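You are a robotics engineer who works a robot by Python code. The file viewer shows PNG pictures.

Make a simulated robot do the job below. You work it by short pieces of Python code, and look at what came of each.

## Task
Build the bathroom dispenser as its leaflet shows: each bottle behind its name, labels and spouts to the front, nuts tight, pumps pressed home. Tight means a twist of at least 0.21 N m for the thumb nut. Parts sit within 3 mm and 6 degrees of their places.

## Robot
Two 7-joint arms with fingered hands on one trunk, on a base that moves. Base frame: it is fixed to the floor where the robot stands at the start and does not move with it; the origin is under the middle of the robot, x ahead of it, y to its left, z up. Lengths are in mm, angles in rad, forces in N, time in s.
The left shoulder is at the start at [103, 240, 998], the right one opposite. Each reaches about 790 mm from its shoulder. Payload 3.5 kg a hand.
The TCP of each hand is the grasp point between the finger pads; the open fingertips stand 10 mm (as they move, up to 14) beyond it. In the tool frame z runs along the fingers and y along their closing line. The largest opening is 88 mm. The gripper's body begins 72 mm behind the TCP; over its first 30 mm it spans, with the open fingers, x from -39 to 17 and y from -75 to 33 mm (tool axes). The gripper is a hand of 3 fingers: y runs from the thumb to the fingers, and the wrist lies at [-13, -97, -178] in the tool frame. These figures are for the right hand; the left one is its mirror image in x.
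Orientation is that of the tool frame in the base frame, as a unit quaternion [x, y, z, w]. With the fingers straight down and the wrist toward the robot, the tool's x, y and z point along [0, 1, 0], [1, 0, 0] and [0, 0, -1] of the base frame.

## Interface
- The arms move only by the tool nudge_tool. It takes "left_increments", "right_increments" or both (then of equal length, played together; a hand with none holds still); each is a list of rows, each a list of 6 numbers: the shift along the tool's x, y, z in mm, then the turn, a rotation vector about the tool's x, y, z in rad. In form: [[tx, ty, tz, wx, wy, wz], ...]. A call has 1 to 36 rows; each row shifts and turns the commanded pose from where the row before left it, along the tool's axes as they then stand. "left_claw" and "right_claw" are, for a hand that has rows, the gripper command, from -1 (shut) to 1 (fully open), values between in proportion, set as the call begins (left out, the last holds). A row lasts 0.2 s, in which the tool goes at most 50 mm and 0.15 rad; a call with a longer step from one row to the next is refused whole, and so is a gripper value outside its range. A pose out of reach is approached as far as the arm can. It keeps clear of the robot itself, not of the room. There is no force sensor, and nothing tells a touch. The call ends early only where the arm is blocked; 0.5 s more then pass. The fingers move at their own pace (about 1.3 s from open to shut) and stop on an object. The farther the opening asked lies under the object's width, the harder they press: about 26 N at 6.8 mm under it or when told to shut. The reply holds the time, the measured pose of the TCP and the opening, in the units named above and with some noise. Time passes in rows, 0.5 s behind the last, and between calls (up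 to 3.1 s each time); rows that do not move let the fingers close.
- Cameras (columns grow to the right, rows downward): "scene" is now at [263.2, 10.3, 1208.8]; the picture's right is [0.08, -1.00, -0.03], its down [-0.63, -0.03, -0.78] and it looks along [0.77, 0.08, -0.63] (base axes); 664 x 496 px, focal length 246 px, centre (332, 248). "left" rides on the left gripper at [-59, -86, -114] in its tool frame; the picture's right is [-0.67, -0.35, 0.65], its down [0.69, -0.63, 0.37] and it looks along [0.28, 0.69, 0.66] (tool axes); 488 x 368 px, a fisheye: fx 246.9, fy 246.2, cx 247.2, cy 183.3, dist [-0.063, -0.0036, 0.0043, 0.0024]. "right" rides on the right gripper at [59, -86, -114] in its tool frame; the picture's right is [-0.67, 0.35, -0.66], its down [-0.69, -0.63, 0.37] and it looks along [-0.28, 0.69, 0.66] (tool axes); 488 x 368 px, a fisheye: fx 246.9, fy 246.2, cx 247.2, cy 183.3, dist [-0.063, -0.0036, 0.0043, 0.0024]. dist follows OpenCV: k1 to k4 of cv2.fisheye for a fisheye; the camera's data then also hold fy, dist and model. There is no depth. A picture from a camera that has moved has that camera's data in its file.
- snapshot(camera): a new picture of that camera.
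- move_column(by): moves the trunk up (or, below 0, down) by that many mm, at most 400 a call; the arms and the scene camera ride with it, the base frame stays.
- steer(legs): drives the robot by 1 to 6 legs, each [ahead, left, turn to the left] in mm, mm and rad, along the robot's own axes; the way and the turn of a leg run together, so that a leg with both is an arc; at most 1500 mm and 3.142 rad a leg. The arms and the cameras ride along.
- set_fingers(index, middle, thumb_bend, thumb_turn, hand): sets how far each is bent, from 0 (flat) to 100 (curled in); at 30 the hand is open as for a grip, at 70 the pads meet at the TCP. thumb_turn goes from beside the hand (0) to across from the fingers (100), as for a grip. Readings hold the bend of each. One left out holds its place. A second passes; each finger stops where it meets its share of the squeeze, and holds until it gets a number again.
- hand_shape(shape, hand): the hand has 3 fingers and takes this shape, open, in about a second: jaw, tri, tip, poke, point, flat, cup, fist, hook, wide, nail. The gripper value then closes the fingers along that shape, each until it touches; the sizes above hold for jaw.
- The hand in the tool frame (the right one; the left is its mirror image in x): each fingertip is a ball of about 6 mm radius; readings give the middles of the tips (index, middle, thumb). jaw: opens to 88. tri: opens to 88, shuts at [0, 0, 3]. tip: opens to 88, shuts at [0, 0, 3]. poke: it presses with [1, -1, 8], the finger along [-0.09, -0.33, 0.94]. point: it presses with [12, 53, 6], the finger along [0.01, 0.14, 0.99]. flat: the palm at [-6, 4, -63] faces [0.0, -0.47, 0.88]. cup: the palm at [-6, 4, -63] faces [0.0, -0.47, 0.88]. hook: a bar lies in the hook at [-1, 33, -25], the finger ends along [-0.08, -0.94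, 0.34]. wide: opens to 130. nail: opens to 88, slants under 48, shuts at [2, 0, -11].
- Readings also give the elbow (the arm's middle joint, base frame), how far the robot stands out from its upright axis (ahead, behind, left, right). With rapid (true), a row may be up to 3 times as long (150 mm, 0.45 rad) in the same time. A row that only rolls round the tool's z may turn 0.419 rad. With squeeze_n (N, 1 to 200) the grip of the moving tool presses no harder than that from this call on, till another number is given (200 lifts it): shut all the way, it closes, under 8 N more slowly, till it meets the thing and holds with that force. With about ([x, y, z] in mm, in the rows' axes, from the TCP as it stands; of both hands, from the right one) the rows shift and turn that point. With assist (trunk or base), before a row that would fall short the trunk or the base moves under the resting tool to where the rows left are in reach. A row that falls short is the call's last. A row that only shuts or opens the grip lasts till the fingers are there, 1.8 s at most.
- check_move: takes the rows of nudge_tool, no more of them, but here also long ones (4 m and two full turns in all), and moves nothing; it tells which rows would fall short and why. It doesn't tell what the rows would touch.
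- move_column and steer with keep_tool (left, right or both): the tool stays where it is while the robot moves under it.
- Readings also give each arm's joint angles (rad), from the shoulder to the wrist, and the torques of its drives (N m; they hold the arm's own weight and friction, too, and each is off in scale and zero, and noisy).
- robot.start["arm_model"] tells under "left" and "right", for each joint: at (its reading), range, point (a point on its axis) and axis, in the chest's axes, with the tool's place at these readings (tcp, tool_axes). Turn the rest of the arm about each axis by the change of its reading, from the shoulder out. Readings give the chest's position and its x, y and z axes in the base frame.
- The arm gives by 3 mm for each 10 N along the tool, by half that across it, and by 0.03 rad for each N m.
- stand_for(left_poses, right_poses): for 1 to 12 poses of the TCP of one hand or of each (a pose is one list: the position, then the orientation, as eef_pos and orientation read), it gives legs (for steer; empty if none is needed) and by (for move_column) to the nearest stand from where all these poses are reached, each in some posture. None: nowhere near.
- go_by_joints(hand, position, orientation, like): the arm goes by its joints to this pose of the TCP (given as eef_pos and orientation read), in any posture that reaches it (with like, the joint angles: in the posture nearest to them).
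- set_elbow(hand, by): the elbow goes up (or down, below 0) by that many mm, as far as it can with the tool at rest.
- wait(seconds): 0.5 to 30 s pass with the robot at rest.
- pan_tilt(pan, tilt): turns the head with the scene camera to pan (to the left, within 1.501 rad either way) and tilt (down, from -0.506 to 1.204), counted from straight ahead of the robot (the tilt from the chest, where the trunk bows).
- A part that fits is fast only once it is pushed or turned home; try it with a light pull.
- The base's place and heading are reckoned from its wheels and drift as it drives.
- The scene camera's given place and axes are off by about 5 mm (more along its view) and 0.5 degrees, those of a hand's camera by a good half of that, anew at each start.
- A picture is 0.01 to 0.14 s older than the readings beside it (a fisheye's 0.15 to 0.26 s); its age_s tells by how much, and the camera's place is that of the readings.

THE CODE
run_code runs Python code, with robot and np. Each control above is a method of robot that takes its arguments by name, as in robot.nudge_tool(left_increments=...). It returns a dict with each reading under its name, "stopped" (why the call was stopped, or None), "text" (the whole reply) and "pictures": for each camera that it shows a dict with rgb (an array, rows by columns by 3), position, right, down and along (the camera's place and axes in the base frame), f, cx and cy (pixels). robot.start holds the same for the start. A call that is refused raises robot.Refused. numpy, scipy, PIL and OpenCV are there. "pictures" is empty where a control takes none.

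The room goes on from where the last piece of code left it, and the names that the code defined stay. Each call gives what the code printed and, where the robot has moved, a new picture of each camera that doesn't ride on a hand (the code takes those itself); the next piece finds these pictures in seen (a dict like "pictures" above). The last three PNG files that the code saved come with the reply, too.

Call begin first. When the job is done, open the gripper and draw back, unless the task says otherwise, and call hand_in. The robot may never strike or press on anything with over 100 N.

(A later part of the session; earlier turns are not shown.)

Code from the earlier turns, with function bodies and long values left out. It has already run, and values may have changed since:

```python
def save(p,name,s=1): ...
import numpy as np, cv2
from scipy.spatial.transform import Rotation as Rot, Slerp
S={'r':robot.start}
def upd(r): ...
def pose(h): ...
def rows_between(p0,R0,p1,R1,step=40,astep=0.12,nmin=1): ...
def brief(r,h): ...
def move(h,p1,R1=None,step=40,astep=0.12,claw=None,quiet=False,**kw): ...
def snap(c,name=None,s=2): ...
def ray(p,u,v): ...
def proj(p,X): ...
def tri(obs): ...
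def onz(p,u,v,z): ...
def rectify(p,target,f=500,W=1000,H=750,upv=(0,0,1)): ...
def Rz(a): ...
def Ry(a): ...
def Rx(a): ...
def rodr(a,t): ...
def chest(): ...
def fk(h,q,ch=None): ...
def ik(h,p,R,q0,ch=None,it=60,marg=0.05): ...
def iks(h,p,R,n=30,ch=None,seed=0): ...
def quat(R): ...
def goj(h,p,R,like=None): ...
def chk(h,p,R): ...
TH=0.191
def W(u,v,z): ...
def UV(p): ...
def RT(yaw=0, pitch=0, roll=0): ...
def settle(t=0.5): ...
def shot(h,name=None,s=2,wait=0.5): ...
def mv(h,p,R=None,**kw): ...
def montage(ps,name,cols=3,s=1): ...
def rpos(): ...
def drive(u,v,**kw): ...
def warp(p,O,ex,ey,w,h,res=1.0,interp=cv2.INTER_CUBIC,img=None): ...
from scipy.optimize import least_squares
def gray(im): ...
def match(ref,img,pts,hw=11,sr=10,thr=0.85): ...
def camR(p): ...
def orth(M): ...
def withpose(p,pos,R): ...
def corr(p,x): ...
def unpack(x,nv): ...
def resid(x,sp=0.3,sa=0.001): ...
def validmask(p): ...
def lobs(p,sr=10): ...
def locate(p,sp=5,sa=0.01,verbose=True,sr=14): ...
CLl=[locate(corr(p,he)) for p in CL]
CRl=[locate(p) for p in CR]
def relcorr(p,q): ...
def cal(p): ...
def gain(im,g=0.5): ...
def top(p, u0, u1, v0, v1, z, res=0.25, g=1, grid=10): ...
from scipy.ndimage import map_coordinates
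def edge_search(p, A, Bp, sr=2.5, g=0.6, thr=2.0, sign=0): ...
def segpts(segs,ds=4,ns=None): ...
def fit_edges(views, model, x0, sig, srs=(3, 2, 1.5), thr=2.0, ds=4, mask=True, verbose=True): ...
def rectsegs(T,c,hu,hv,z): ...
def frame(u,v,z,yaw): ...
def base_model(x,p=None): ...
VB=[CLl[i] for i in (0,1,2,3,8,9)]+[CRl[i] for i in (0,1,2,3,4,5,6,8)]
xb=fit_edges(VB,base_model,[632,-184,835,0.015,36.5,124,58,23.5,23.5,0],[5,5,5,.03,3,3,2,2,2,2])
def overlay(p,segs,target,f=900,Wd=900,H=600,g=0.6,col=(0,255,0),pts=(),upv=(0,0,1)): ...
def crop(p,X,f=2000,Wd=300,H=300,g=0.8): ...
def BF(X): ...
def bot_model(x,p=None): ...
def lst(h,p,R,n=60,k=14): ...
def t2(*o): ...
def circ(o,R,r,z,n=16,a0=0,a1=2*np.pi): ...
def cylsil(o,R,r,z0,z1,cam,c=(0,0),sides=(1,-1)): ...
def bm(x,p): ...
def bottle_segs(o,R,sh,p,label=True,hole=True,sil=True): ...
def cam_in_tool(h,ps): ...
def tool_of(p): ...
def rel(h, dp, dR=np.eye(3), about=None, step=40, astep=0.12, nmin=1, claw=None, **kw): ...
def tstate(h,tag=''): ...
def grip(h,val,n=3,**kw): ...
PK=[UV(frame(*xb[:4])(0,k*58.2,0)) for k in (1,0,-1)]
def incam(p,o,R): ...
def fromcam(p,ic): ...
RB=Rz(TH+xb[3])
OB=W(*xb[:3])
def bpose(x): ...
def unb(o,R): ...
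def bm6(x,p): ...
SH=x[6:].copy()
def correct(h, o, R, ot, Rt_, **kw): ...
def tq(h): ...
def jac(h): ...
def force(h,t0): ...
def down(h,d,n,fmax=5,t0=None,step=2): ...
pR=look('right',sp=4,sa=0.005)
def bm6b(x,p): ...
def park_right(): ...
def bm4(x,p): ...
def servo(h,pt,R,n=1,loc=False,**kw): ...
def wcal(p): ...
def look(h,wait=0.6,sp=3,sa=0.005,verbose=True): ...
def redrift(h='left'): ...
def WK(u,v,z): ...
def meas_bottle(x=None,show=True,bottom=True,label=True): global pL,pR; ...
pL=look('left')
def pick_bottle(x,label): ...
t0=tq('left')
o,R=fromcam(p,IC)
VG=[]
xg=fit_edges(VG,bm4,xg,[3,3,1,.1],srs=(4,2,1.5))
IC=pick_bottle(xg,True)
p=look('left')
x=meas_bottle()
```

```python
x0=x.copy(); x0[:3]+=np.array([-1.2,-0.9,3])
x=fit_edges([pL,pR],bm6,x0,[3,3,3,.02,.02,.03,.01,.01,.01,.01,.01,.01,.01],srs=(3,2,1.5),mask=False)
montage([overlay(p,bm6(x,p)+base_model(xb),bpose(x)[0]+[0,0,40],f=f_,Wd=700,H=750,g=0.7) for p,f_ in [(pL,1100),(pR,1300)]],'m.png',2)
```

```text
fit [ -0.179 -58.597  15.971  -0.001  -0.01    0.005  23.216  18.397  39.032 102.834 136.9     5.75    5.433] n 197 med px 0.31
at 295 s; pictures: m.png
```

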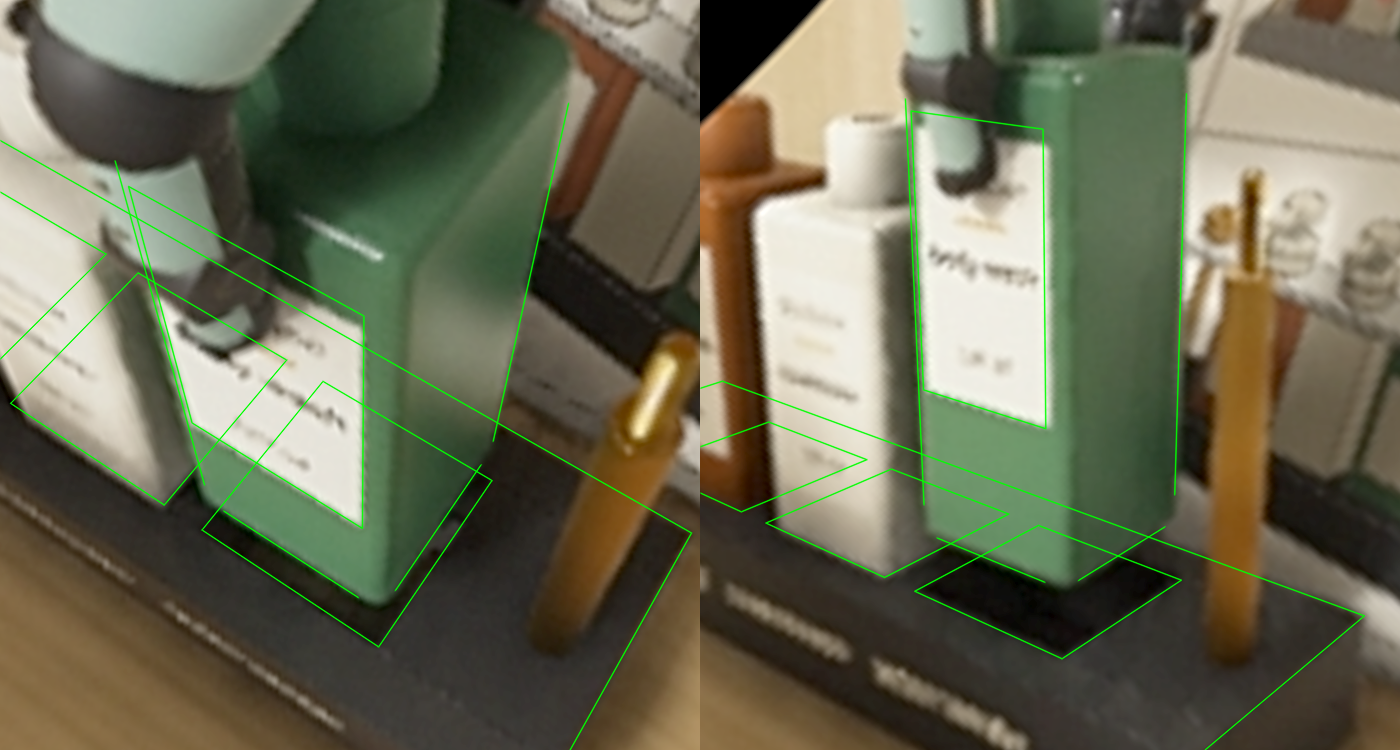

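```python
SH[3]=100.5
IC=incam(pL,*bpose(x))
correct('left',*bpose(x),*bpose([-0.2,-58.2,4,0,0,0]),step=5)
x=meas_bottle()
xa=(x[:6]+unb(*fromcam(pL,IC)))/2
correct('left',*bpose(xa),*bpose([-0.2,-58.2,2,0,0,0]),step=5)
t0=tq('left')
down('left',2.5,14,fmax=5,t0=t0)
x=meas_bottle(bottom=False)
```

```text
pred [ -0.368 -57.808   4.306   0.006  -0.      0.004] fit [ -0.288 -57.962   4.572   0.006  -0.006   0.006]
cmd 2.5 pos [ 638.201 -237.068  931.4  ] lag 0.5 F [-0.5 -0.2  0.1] gap 34.5
cmd 5.0 pos [ 638.701 -238.692  930.   ] lag 1.6 F [-0.1  0.2  0.2] gap 34.5
cmd 7.5 pos [ 637.979 -239.266  925.9  ] lag -0.0 F [ 0.5 -0.4 -0.2] gap 34.4
cmd 10.0 pos [ 639.547 -239.059  925.5  ] lag 2.1 F [-0.1  0.  -0.6] gap 33.9
cmd 12.5 pos [ 637.001 -239.586  921.8  ] lag 0.9 F [-0.1  0.2 -0.2] gap 34.1
cmd 15.0 pos [ 638.261 -237.283  919.6  ] lag 1.2 F [-0.1  0.1 -0.1] gap 34.1
cmd 17.5 pos [ 638.153 -238.892  917.5  ] lag 1.6 F [0.3 0.2 0. ] gap 34.1
cmd 20.0 pos [ 638.939 -239.044  914.5  ] lag 1.1 F [0.4 0.1 0. ] gap 34.0
cmd 22.5 pos [ 638.91  -237.612  911.6  ] lag 0.7 F [ 0.9 -0.6 -0.3] gap 34.0
cmd 25.0 pos [ 639.398 -237.197  909.6  ] lag 1.2 F [0.9 0.3 0.6] gap 34.0
cmd 27.5 pos [ 638.891 -237.71   906.5  ] lag 0.6 F [ 0.4 -0.2  1.3] gap 34.0
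cmd 30.0 pos [ 638.894 -238.22   906.   ] lag 2.6 F [-0.9  1.3  6. ] gap 34.0
pred [ -0.332 -59.687 -25.208  -0.002  -0.002  -0.003] fit [ -0.649 -58.856 -24.64    0.001  -0.002   0.005]
at 306 s; pictures: scene, m.png
```

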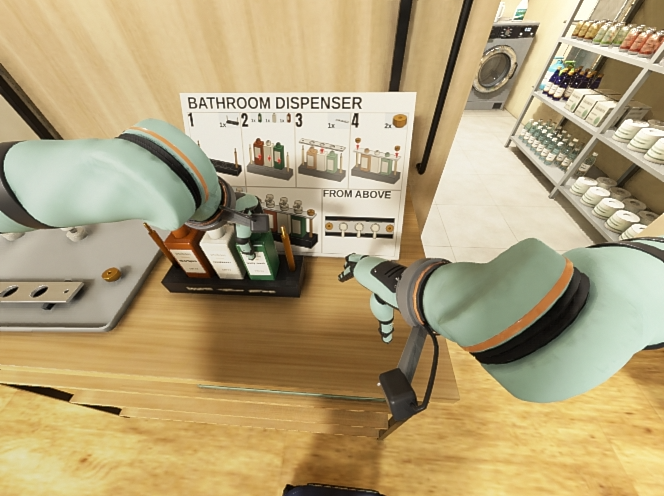

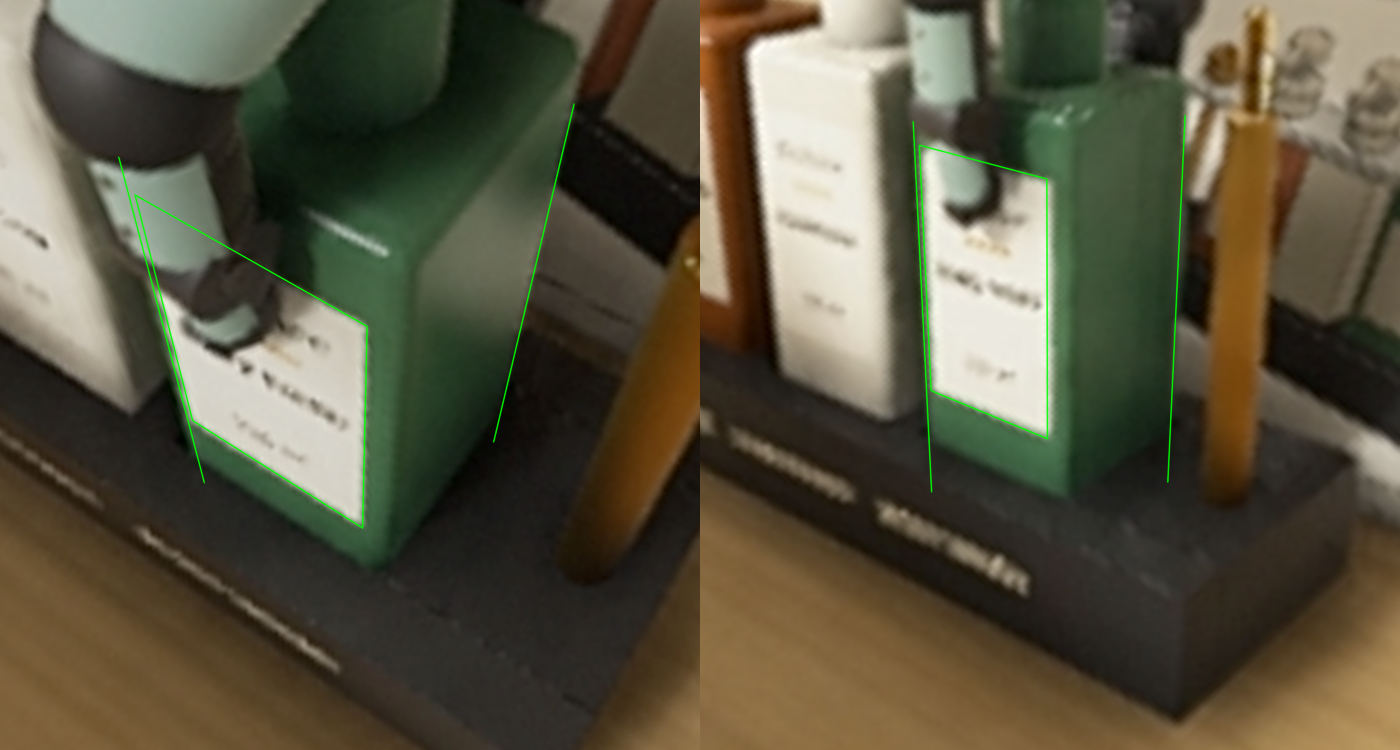

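```python
rel('left',[0,0,3])
grip('left',0.6,n=5)
rel('left',[0,0,100],step=20)
park_right()
VN=[]
for p_,R_ in [(WK(640,-200,1010),RT(0)),(WK(660,-100,1010),RT(-0.3)),(WK(560,-140,1000),RT(-0.1,0.1))]:
    mv('left',p_,R_,quiet=True,claw=1); VN.append(look('left',wait=1.0))
def necks(x,p):
    s=[]
    for k in range(3): s+=circ(OB+RB@np.array([x[3*k],x[3*k+1],0]),RB,5.73,x[3*k+2],12)
    return s
xn=fit_edges(VN,necks,[0,58.2,112.6,0,0,112.6,0,-58.2,112.6],[2]*9,srs=(3,2,1.5))
xb1=fit_edges(VN,lambda x,p:base_model(x)[:3],xb,[2,2,.3,.02]+[.001]*6)
montage([overlay(p,necks(xn,p)+base_model(xb)[:3],OB+[0,0,70],f=800,Wd=1100,H=480,g=0.8,pts=[OB+RB@np.array([0.4,s*110.9,110.8]) for s in (1,-1)]) for p in VN],'m.png',1)
```

```text
gap 71.7 [38.0, 38.0, 38.0, 98.0] [[-4.7, 41.7, 3.7], [8.9, 41.5, 2.6], [-0.2, -42.3, 1.9]] None
R [1.78, 1.304, -0.668, 2.311, 2.082, -1.723, 1.428]
loc left 88 n 179 med px 0.04 dpos(uv) [ 1.566 -0.515 -0.478] drot(uv) mrad [-0.076  0.26   1.293]
loc left 89 n 177 med px 0.03 dpos(uv) [ 1.176  0.673 -1.084] drot(uv) mrad [-0.355 -1.475 -0.756]
loc left 90 n 167 med px 0.03 dpos(uv) [ 1.611  0.247 -0.881] drot(uv) mrad [-0.711  1.534  0.994]
fit [  0.166  59.152 109.994  -0.008  -0.219 110.094  -1.124 -58.13  110.277] n 104 med px 0.14
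fit [ 633.376 -184.194  836.739    0.008   37.136  125.349   58.242   23.566   23.683   -0.279] n 167 med px 0.18
at 319 s; pictures: scene, m.png
```

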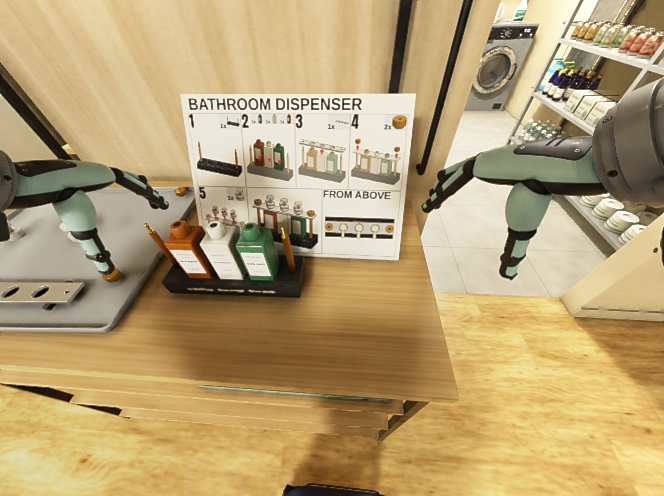

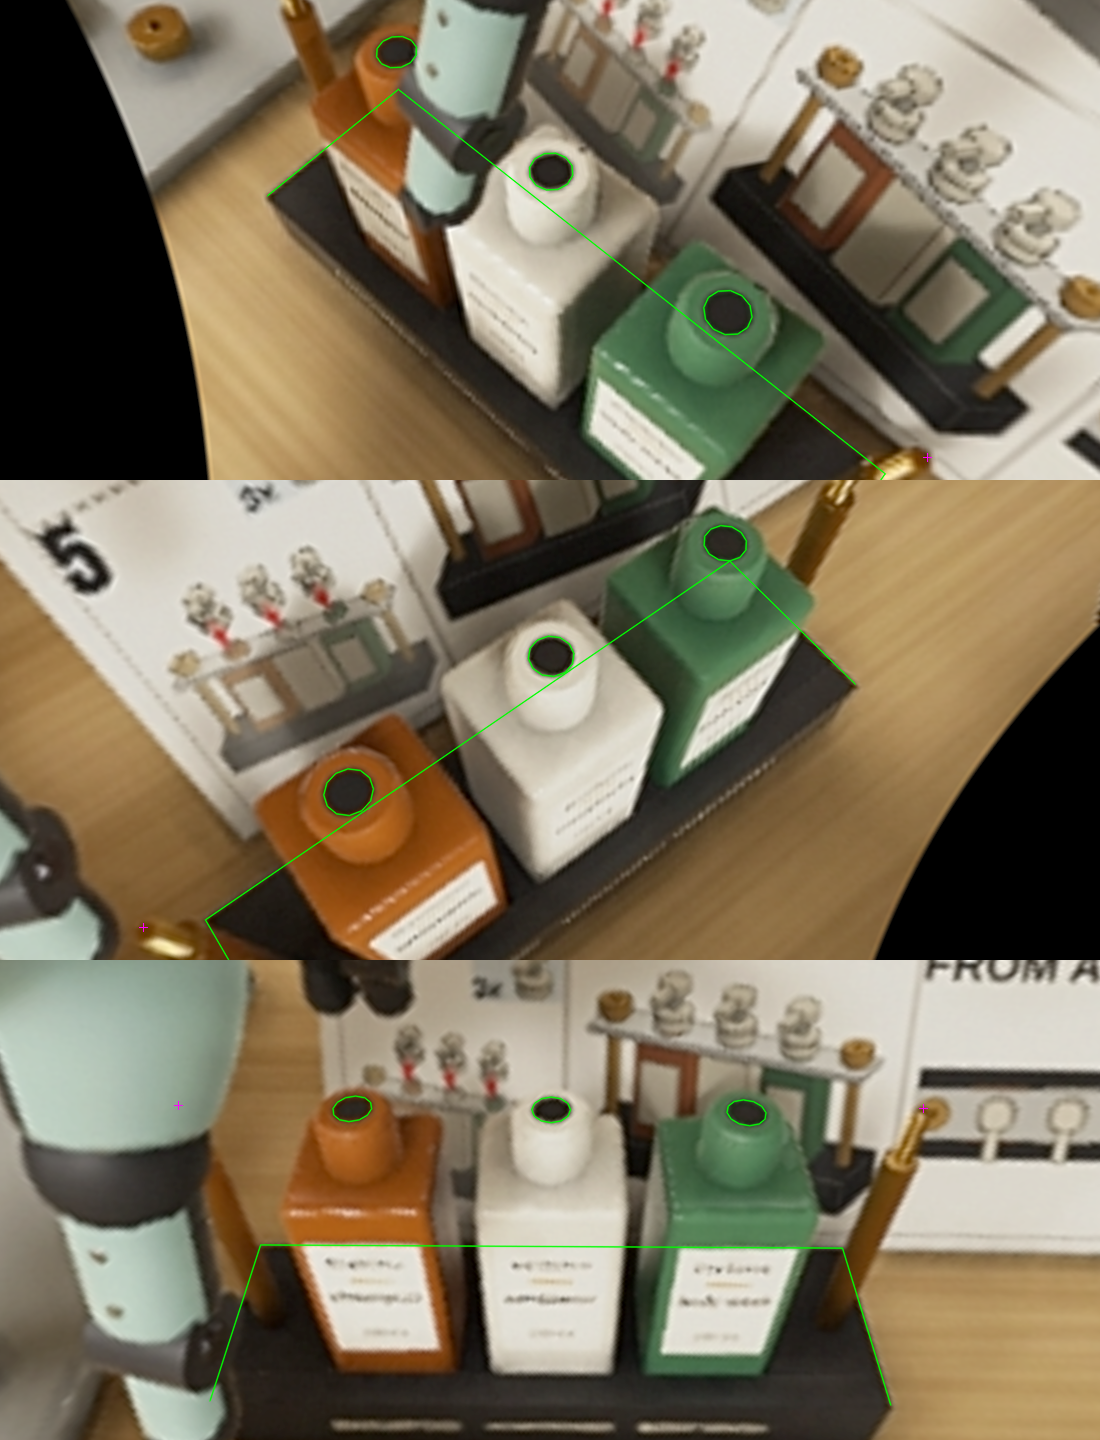

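```python
def posts(x,p):
    s=[]
    for k in p.get('posts',(0,1)):
        o=OB+RB@np.array([x[2*k],x[2*k+1],0]); s+=cylsil(o,RB,x[4],p.get('pz',(20,86))[0],p.get('pz',(20,86))[1],np.array(p['position']))
    return s
x_old=fit_edges(CLl[:4]+CLl[8:]+CRl[:6],posts,[0,111,0,-111,5],[2,2,2,2,1],srs=(3,2,1.5))
VN[0]['posts']=(0,1);VN[1]['posts']=(1,);VN[2]['posts']=(1,)
pR['posts']=(1,); pL['posts']=(1,)
x_new=fit_edges(VN+[pR,pL],posts,x_old,[2,2,2,2,.01],srs=(2,1.5))
def base_out(x,p):
    T=frame(*x[:4]); s=rectsegs(T,(0,0),37.136,125.35,0); f=[s[0],s[2],s[3]] 
    f+= [(T(37.136,-125.35,0),T(37.136,-100,0))] if False else []
    f+=[(T(-37.136,-120,-34.5),T(-37.136,120,-34.5))] if p.get('low') else []
    return f
VN[2]['low']=True; pR['low']=True
print(xb[:4]); xb1=fit_edges(VN+[pR,pL],base_out,xb[:4],[2,2,.3,.02],srs=(2,1.5))
xb0=fit_edges(VB,base_out,xb[:4],[2,2,.3,.02],srs=(2,1.5))
```

```text
fit [   0.159  111.013   -0.402 -110.894    5.25 ] n 720 med px 0.24
fit [   0.069  112.358   -0.626 -110.59     5.252] n 163 med px 0.38
[ 633.099 -183.969  836.677    0.015]
fit [ 631.849 -184.177  837.41     0.014] n 501 med px 0.26
fit [ 632.214 -184.101  836.672    0.014] n 1066 med px 0.25
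at 319 s; pictures: none, as the robot has not moved
```

```python
mv('left',WK(600,-140,1030),RT(0))
drive(50,40)
VP=[]
for p_,R_ in [(W(590,300,960),RT(-0.2)),(W(560,230,920),RT(0)),(W(520,260,900),RT(0,0.2))]:
    try:
        mv('left',p_,R_,quiet=True); VP.append(cal(shot('left',wait=1.0))); print(UV(pose('left')[0]),VP[-1]['q'])
    except Exception as e: print(str(e)[:200])
for i,p in enumerate(VP): save(p,'v%d.png'%i,2)
```

```text
left t 322.6 pos [ 619.9  -18.3 1028.7] q [0.638, 0.77, -0.001, -0.001] gap 81.0 stopped None
robot [47.438 40.43  -0.008] None
[589.694 297.461 962.   ] [ 1.662  1.637 -0.941  2.096  1.915 -1.477  1.189]
[560.924 229.792 919.8  ] [ 1.758  1.442 -1.073  2.295  1.784 -1.738  1.859]
left hand would fall short: row 2 (row 2: joint 4 at its end (1 is at the shoulder); short by 16.0 mm and 0.052 rad; another posture of the arm reaches the last pose; with assist the robot looks for a
at 332 s; pictures: scene, v0.png, v1.png
```

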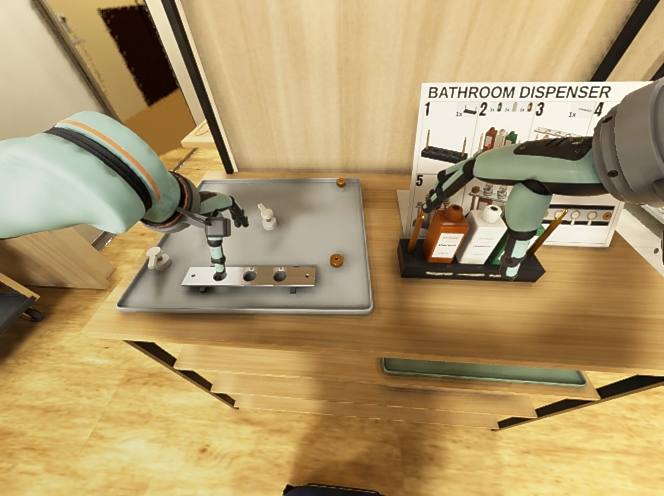

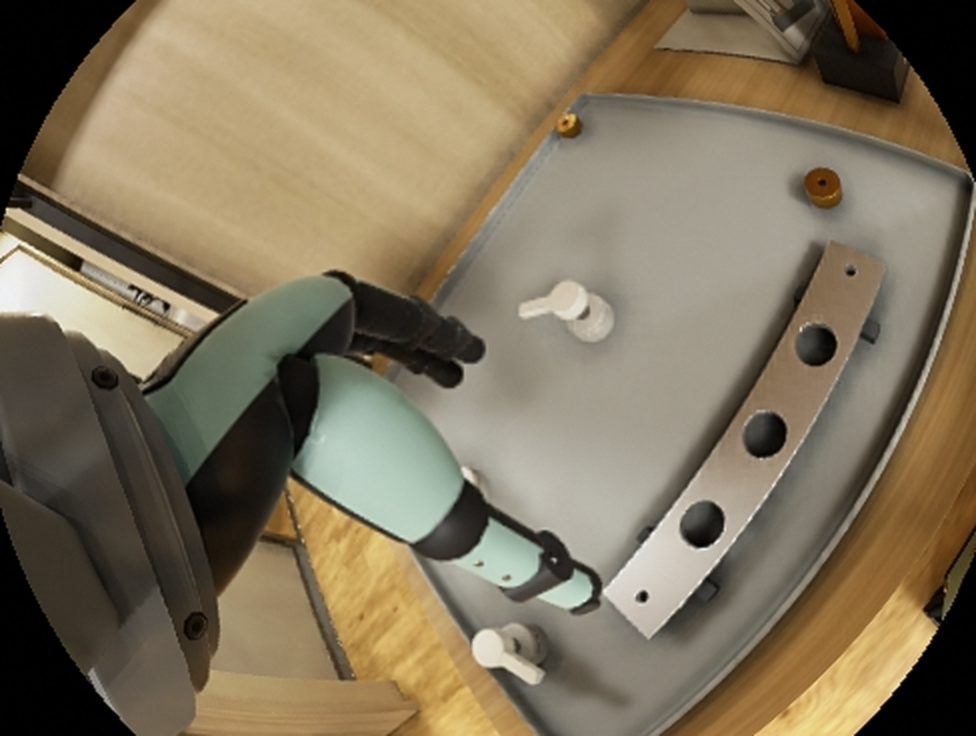

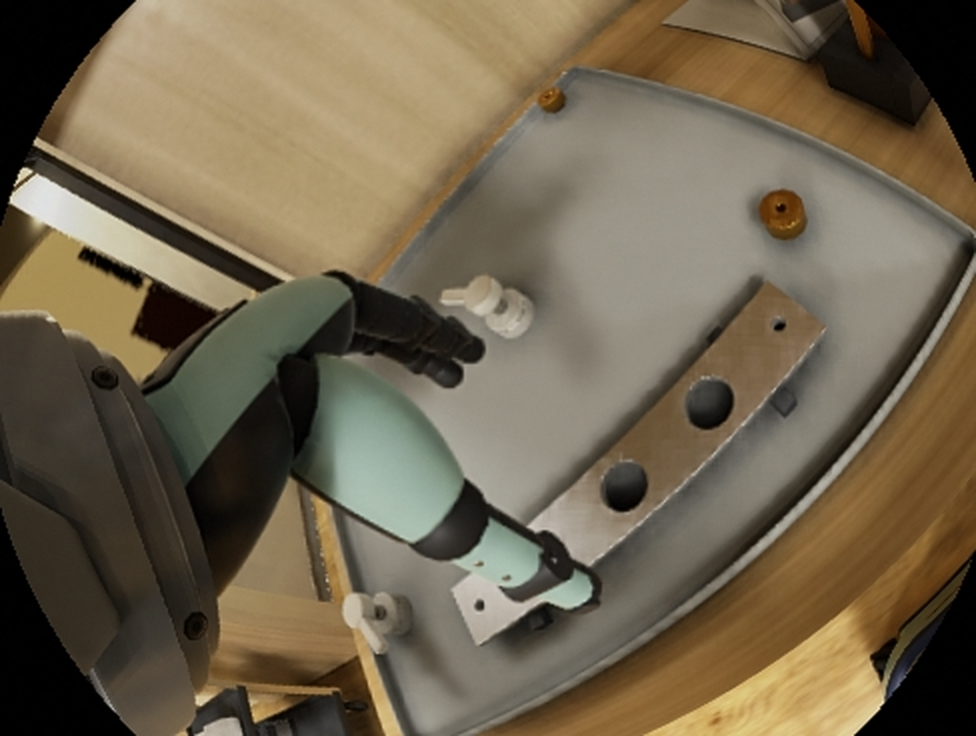

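```python
mv('left',W(590,200,880),RT(0),quiet=True); VP.append(cal(shot('left',wait=1.0))); print(VP[-1]['q'])
hR=t2((VP[0],850,270),(VP[1],779,324)); hL=t2((VP[0],642,597),(VP[1],479,605)); print(np.linalg.norm(hR-hL))
def plate_segs(o,R,sh,p):
    hu,hv,pitch,rb,ps,rs=sh; f=lambda a,b,c:o+R@np.array([a,b,c],float)
    s=rectsegs(f,(0,0),hu,hv,0)
    s=[s[i] for i in p.get('pe',(0,1,2,3))]
    for k in p.get('big',(1,0,-1)): s+=circ(f(0,k*pitch,0),R,rb,0,16)
    for k in p.get('small',(1,-1)): s+=circ(f(0,k*ps,0),R,rs,0,8)
    return s
def pm(x,p): return plate_segs(W(*x[:3]),Rz(TH+x[3]),x[4:],p)
c=(hR+hL)/2; x0=[c[0],c[1],c[2],np.arctan2(hL[1]-hR[1],hL[0]-hR[0])-np.pi/2,20,124,58.2,12.5,110.95,3.5]
xp=fit_edges(VP,pm,x0,[3,3,3,.03,3,4,.1,2,.1,1],srs=(4,2,1.5),ds=3)
montage([overlay(p,pm(xp,p),W(*xp[:3]),f=900,Wd=1200,H=420,g=0.8) for p in VP],'m.png',1)
```

```text
[ 1.702  1.283 -1.133  2.206  1.63  -1.73   1.901]
[575.438 123.695 822.784] [0.984 0.984]
[563.795 343.069 823.657] [1.174 1.174]
219.68526484007214
fit [567.146 231.544 829.248   0.052  20.451 121.407  58.177  12.142 106.562   2.198] n 576 med px 0.27
at 336 s; pictures: scene, m.png
```

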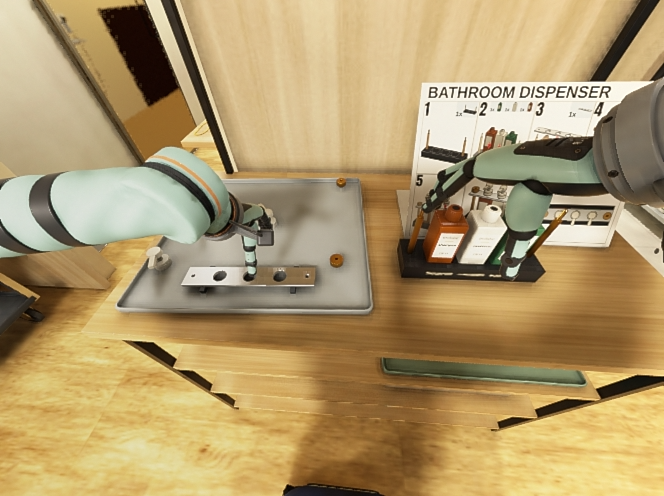

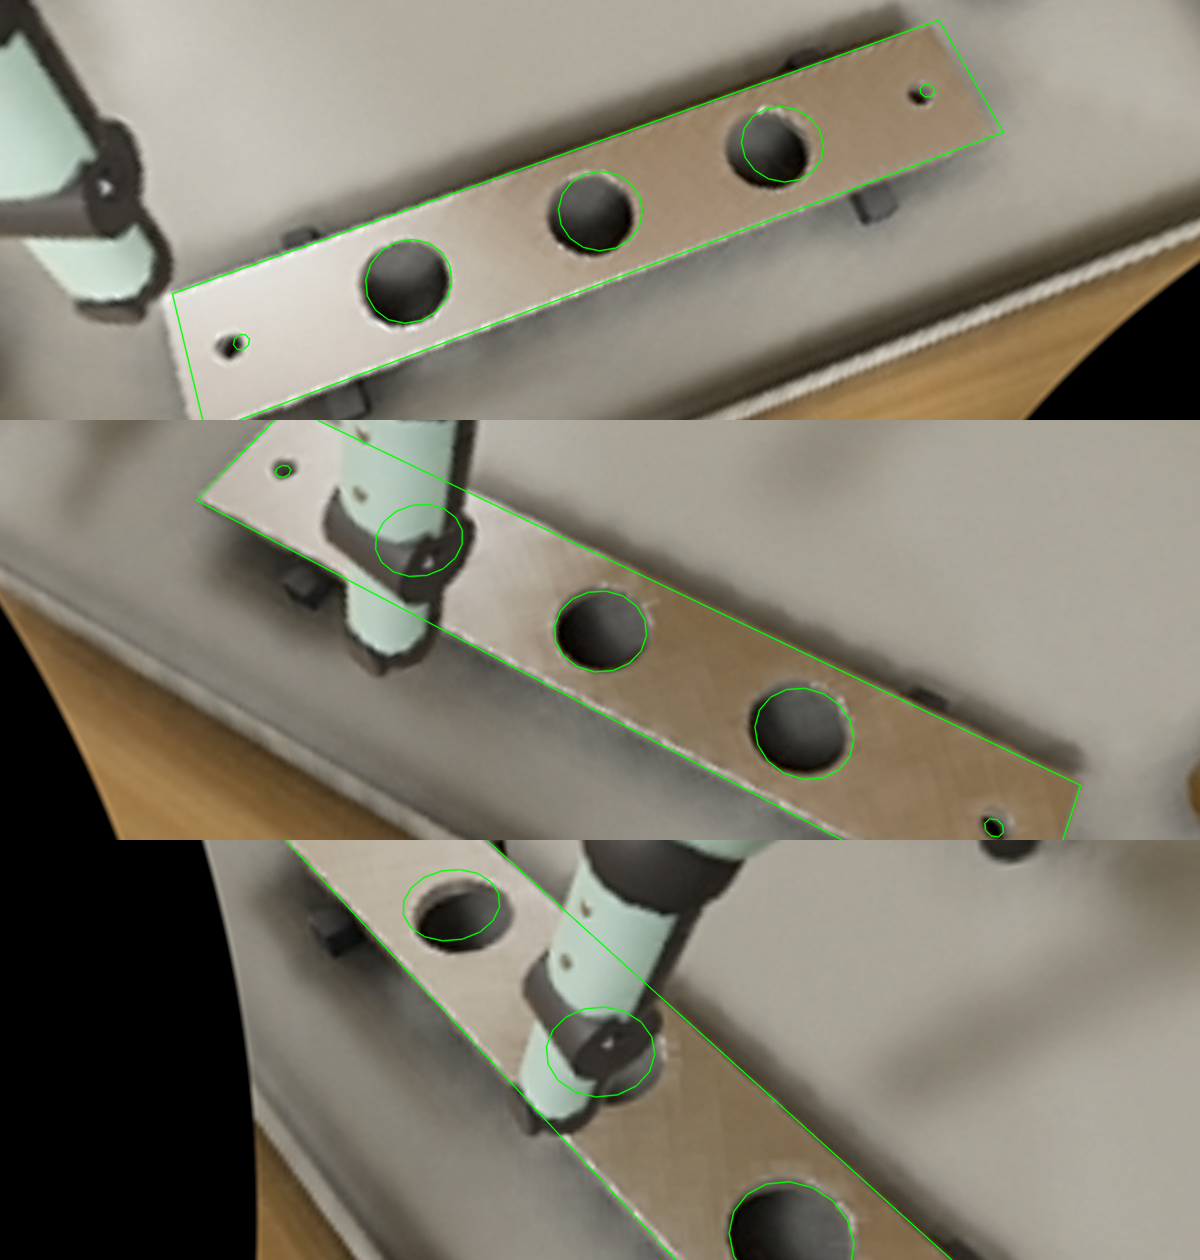

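```python
def fit_edges(views,model,x0,sig,srs=(3,2,1.5),thr=2.0,ds=4,mask=True,verbose=True,prior=None):
    x=np.array(x0,float); x0=x.copy() if prior is None else np.array(prior,float); sig=np.array(sig,float)
    NS=[[max(1,int(np.linalg.norm(b-a)/ds)) for a,b in model(x,p)] for p in views]
    for sr in srs:
        D=[]
        for p,ns in zip(views,NS):
            A,Bp=segpts(model(x,p),ns=ns); e,n,ok=edge_search(p,A,Bp,sr,thr=thr,g=0.8)
            if mask: ok&=map_coordinates(p.get('mask',validmask(p)),[e[:,1],e[:,0]],order=0)>0.5
            D.append((e,n,ok))
        c=max(0.4,sr/4)
        def raw(x): return np.concatenate([(((proj(p,segpts(model(x,p),ns=ns)[0])-e)*n).sum(1))[ok] for p,ns,(e,n,ok) in zip(views,NS,D)])
        def f(x):
            r=raw(x); return np.r_[np.sign(r)*c*np.sqrt(np.log1p((r/c)**2))/0.6,(x-x0)/sig]
        s=least_squares(f,x,x_scale=sig,max_nfev=30); x=s.x
    if verbose: print('fit',x,'n',len(s.fun)-len(x),'med px %.2f'%np.median(np.abs(raw(x))))
    return x
def plate_segs(o,R,sh,p):
    hu,hv,pitch,rb,ps,rs,th=sh; f=lambda a,b,c:o+R@np.array([a,b,c],float); d=R.T@(np.array(p['position'])-o)
    s=[]
    E=[(f(-hu,-hv,-th),f(-hu,hv,-th)),(f(hu,-hv,0),f(hu,hv,0)),(f(-hu,-hv,0 if d[1]>-hv else -th),f(hu,-hv,0 if d[1]>-hv else -th)),(f(-hu,hv,0),f(hu,hv,0))]
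    s=[E[i] for i in p.get('pe',(0,1,2,3))]
    for y,r,n in [(k*pitch,rb,7) for k in p.get('big',(1,0,-1))]+[(k*ps,rs,3) for k in p.get('small',(1,-1))]:
        a=np.arctan2(d[1]-y,d[0]); s+=circ(f(0,y,0),R,r,0,n,a-1.3,a+1.3)
        if p.get('far',True): s+=circ(f(0,y,0),R,r,-th,n,a+np.pi-1.1,a+np.pi+1.1)
    return s
x0=[569.5,233,823,0.052,21,125,58.2,12.5,110.95,3.4,3]
xp=fit_edges(VP,pm,x0,[3,3,3,.03,3,4,.1,2,.1,.5,1],srs=(4,2,1.5),ds=3)
montage([overlay(p,pm(xp,p),W(*xp[:3]),f=900,Wd=1200,H=420,g=0.8) for p in VP],'m.png',1)
save(rectify(VP[2],W(572,150,822),f=1500,W=1000,H=700),'a.png')
```

```text
fit [567.194 231.828 828.755   0.052  20.598 121.912  58.195  12.293 110.92    3.256  -0.756] n 557 med px 0.26
at 336 s; pictures: m.png, a.png
```

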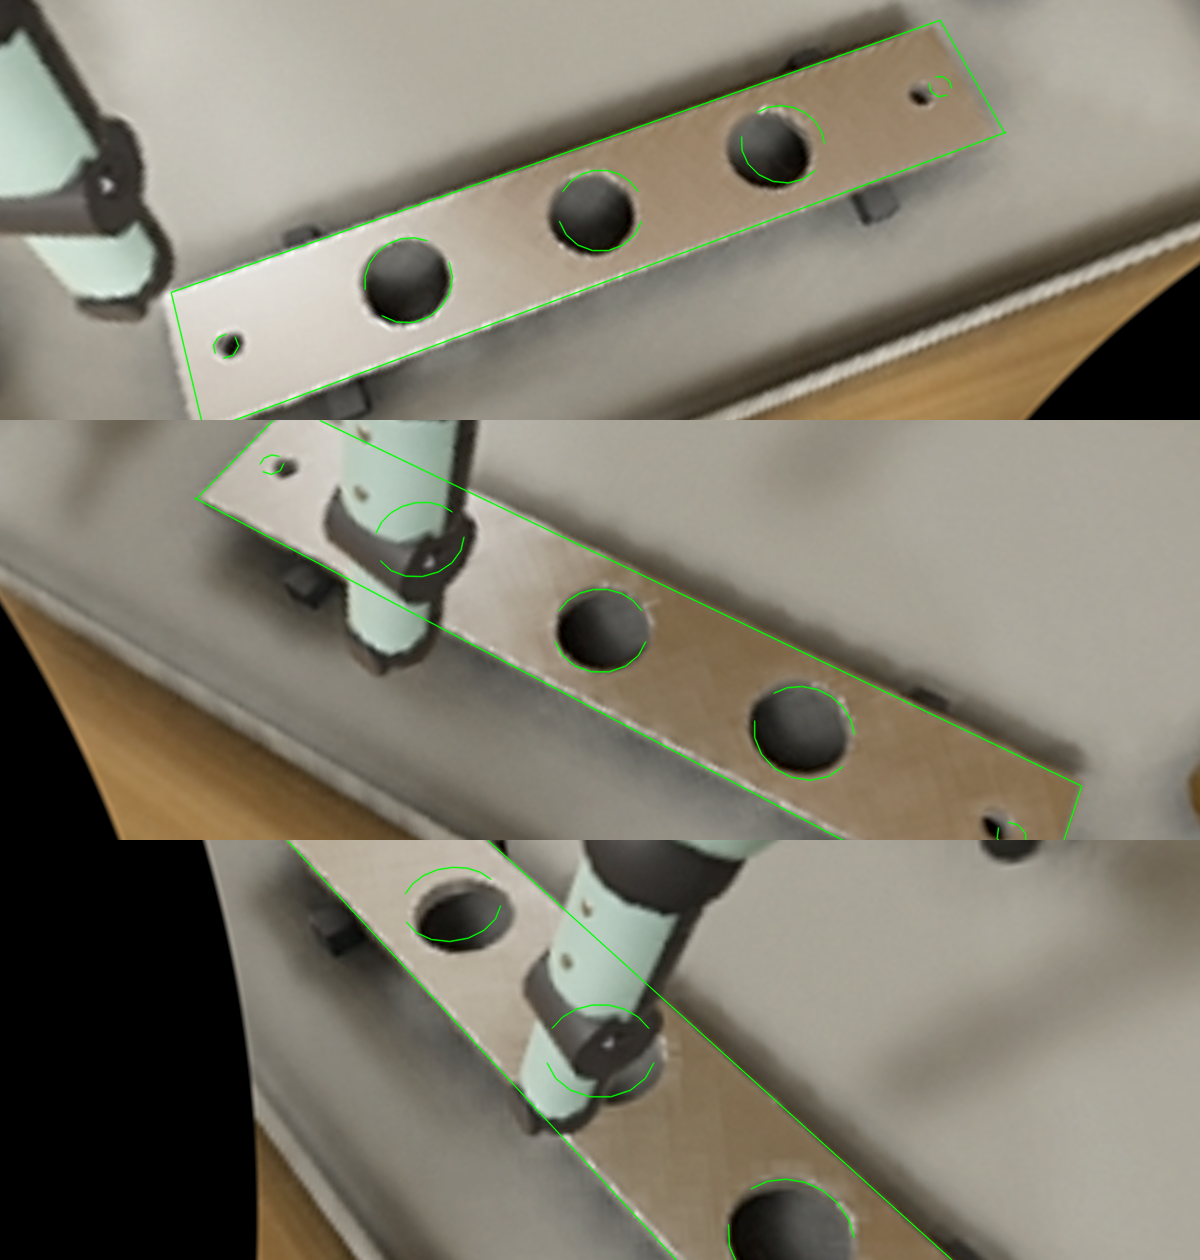

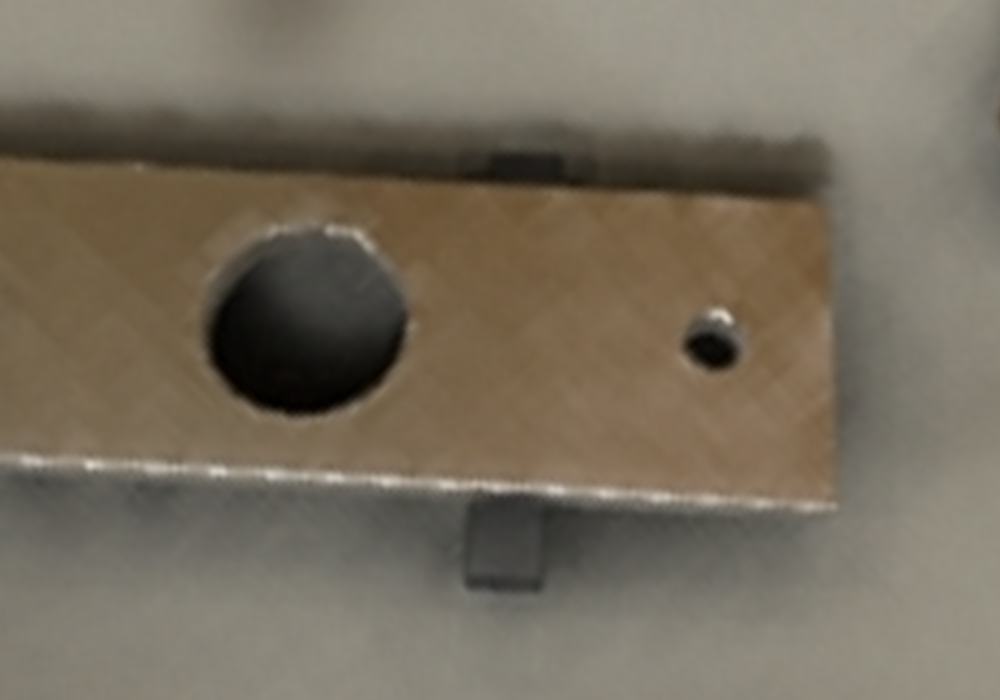

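```python
montage([top(p,530,610,90,380,821,0.25,0.8) for p in VP],'m.png',1)
for p in VP: print(UV(p['position']))
```

```text
[ 487.671  257.651 1076.97 ]
[ 471.427  170.059 1037.078]
[498.928 141.624 996.479]
at 336 s; pictures: m.png
```

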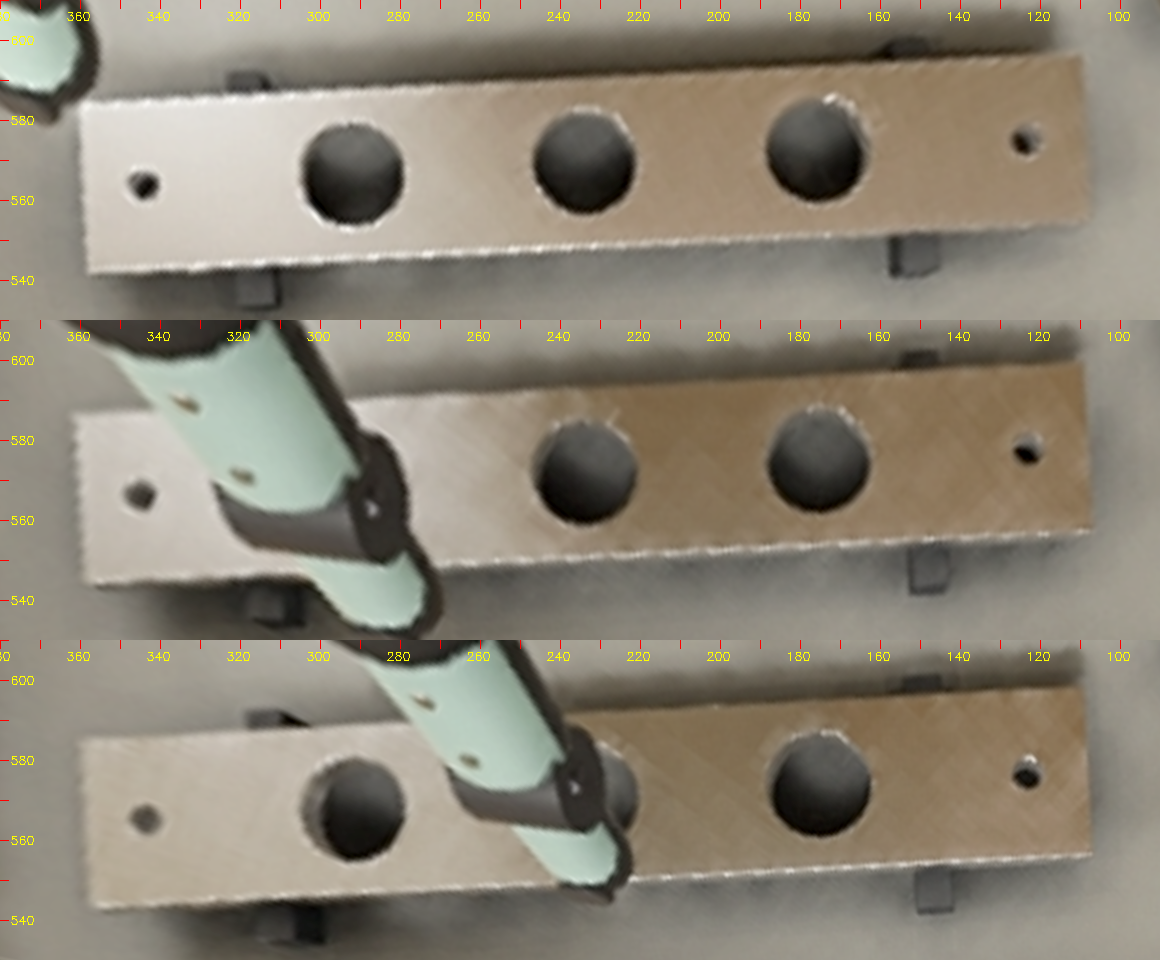

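```python
for p,x0 in zip(VP,[(569.5,233.6),(572,233.6),(571,233.2)]):
    x=fit_edges([p],pm,[x0[0],x0[1],821.5,0.052,21,125,58.2,12.7,110.95,3.5,3],[2,2,1,.03,2,2,.1,1,.3,.5,.3],srs=(2,1.5),ds=3)
PSH=np.array([21.0,125.2,58.2,12.7,110.9,3.5,3.0])
def pm4(x,p): return plate_segs(W(*x[:3]),Rz(TH+x[3]),PSH,p)
Rg=RT(0.052); mv('left',W(571,233.5,860),Rg,claw=0.55)
p=cal(shot('left')); p.update(big=(0,-1),small=(1,-1))
x=fit_edges([p],pm4,[571,233.5,821.5,0.052],[3,3,2,.02],srs=(3,2,1.5),ds=3); tp,tR=tool_of(p); print(UV(tp))
rel('left',W(x[0],x[1],x[2]+8)-tp,RT(x[3])@tR.T,step=10)
p=cal(shot('left')); p.update(big=(0,-1),small=(1,-1))
x=fit_edges([p],pm4,x,[3,3,2,.02],srs=(3,2,1.5),ds=3); tp,tR=tool_of(p); print(UV(tp),S['r']['left_joint angles'])
save(p,'a.png',2); save(overlay(p,pm4(x,p),W(*x[:3]),f=520,Wd=1300,H=700,g=0.8,pts=[tp]+[tp+tR@np.array(t) for t in S['r']['left_fingertips']]),'b.png')
```

```text
fit [569.462 233.88  821.296   0.05   21.181 125.521  58.222  13.171 110.788   3.705   2.931] n 237 med px 0.07
fit [571.756 233.81  821.816   0.051  20.953 125.707  58.201  13.395 110.976   3.775   2.903] n 185 med px 0.12
fit [570.904 233.343 821.255   0.052  20.852 125.313  58.209  13.197 110.857   3.926   2.895] n 191 med px 0.11
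left t 339.4 pos [516.6 339.4 859. ] q [0.619, 0.785, 0.0, 0.006] gap 68.2 stopped None
fit [571.982 232.606 819.664   0.052] n 177 med px 0.22
[570.277 235.116 859.249]
fit [569.465 232.988 823.778   0.051] n 161 med px 0.23
[572.342 234.013 826.521] [1.538, 1.356, -1.161, 2.302, 1.438, -1.653, 1.957]
at 341 s; pictures: scene, a.png, b.png
```

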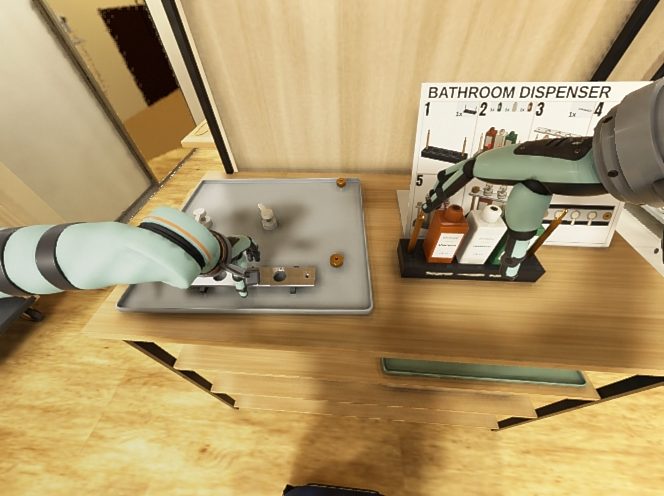

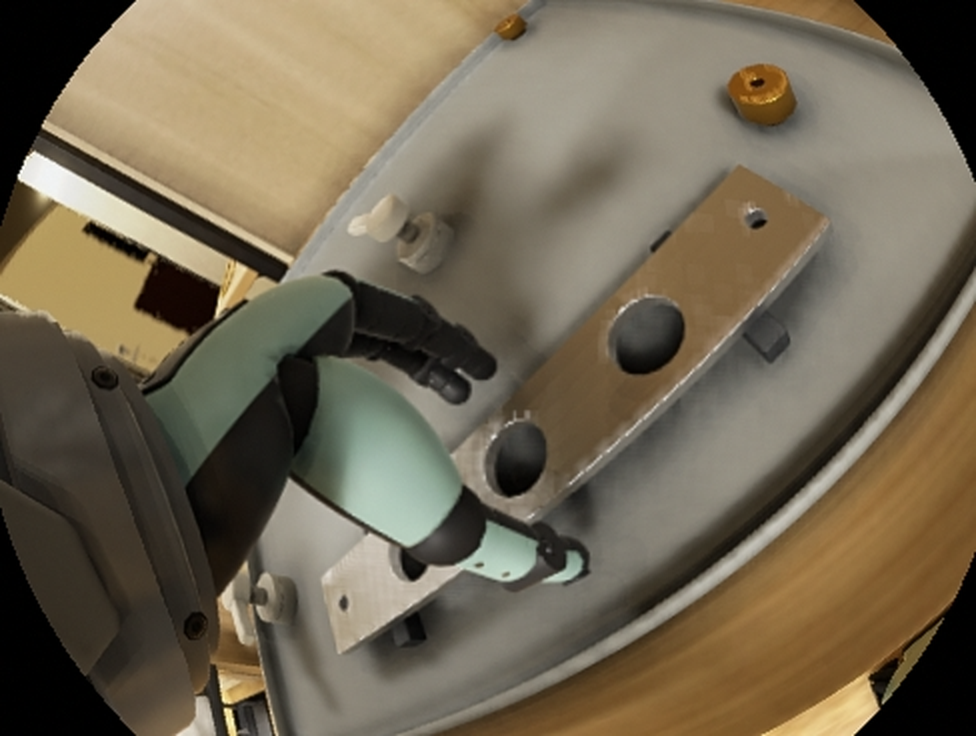

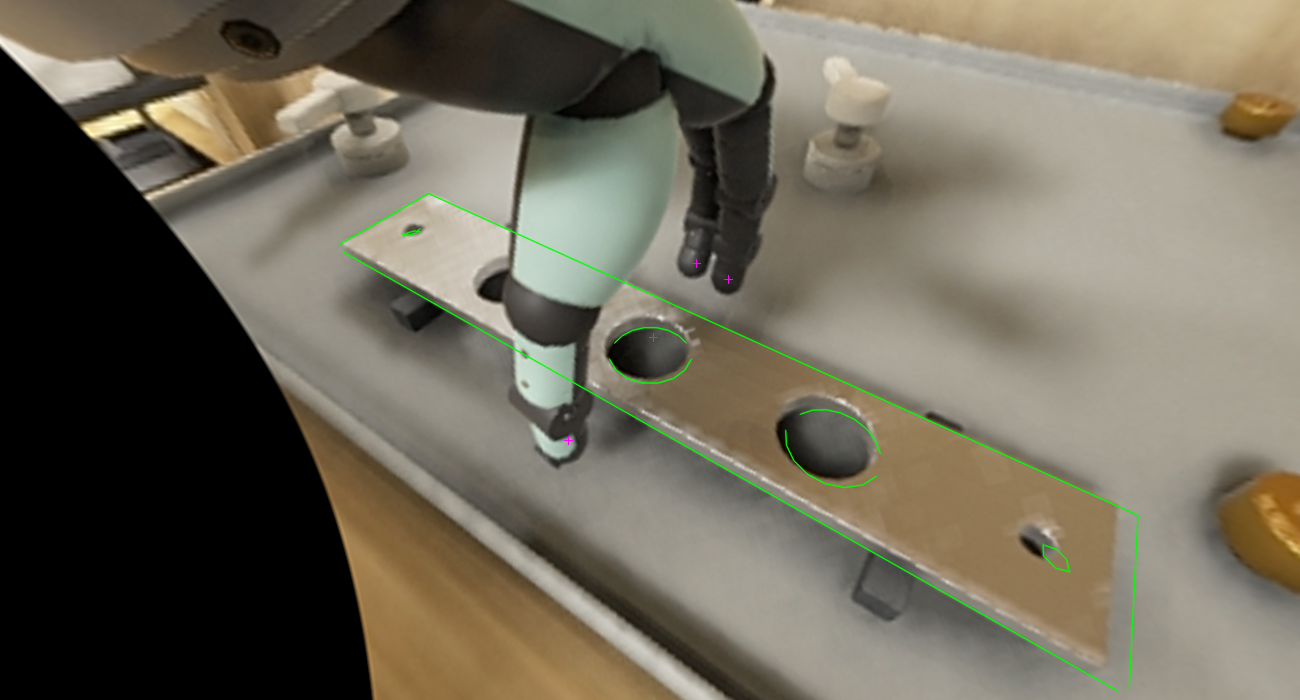

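```python
def score(views,model,x,ds=3,mask=True):
    tot=0;n=0
    for p in views:
        sg=model(x,p); A,Bp=segpts(sg,ns=[max(1,int(np.linalg.norm(b-a)/ds)) for a,b in sg]); e,nn,ok=edge_search(p,A,Bp,2.0,g=0.8)
        r=np.abs(((proj(p,A)-e)*nn).sum(1)); tot+=np.where(ok,np.minimum(r,1),1).sum(); n+=len(r)
    return tot/n
def mfit(views,model,x0,sig,n=12,spread=1.0,seed=0,verbose=True,**kw):
    rng=np.random.default_rng(seed); x0=np.array(x0,float); out=[]
    for i in range(n):
        xs=x0+(rng.normal(size=len(x0))*np.array(sig)*spread*0.7 if i else 0)
        x=fit_edges(views,model,xs,sig,verbose=False,prior=x0,**kw); out.append((score(views,model,x,kw.get('ds',4)),x))
    out.sort(key=lambda a:a[0])
    if verbose:
        for s,x in out[:3]: print('  score %.3f'%s,x)
    return out[0][1]
PSH=np.array([21.0,125.5,58.2,13.2,110.9,3.8,3.0])
def pm7(x,p): return plate_segs(W(*x[:3]),Rz(TH+x[3]),np.r_[PSH[:6],x[4]],p)
x=mfit([p],pm7,[571,233.5,821.5,0.052,3.5],[2,2,2,.01,.5],srs=(3,2,1.5),ds=3)
save(overlay(p,pm7(x,p),W(*x[:3]),f=520,Wd=1300,H=700,g=0.8,pts=[tp]+[tp+tR@np.array(t) for t in S['r']['left_fingertips']]),'b.png')
```

```text
score 0.379 [572.119 236.199 821.173   0.05    1.051]
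  score 0.380 [572.122 236.198 821.17    0.05    1.052]
  score 0.380 [572.126 236.195 821.167   0.05    1.059]
at 341 s; pictures: b.png
```

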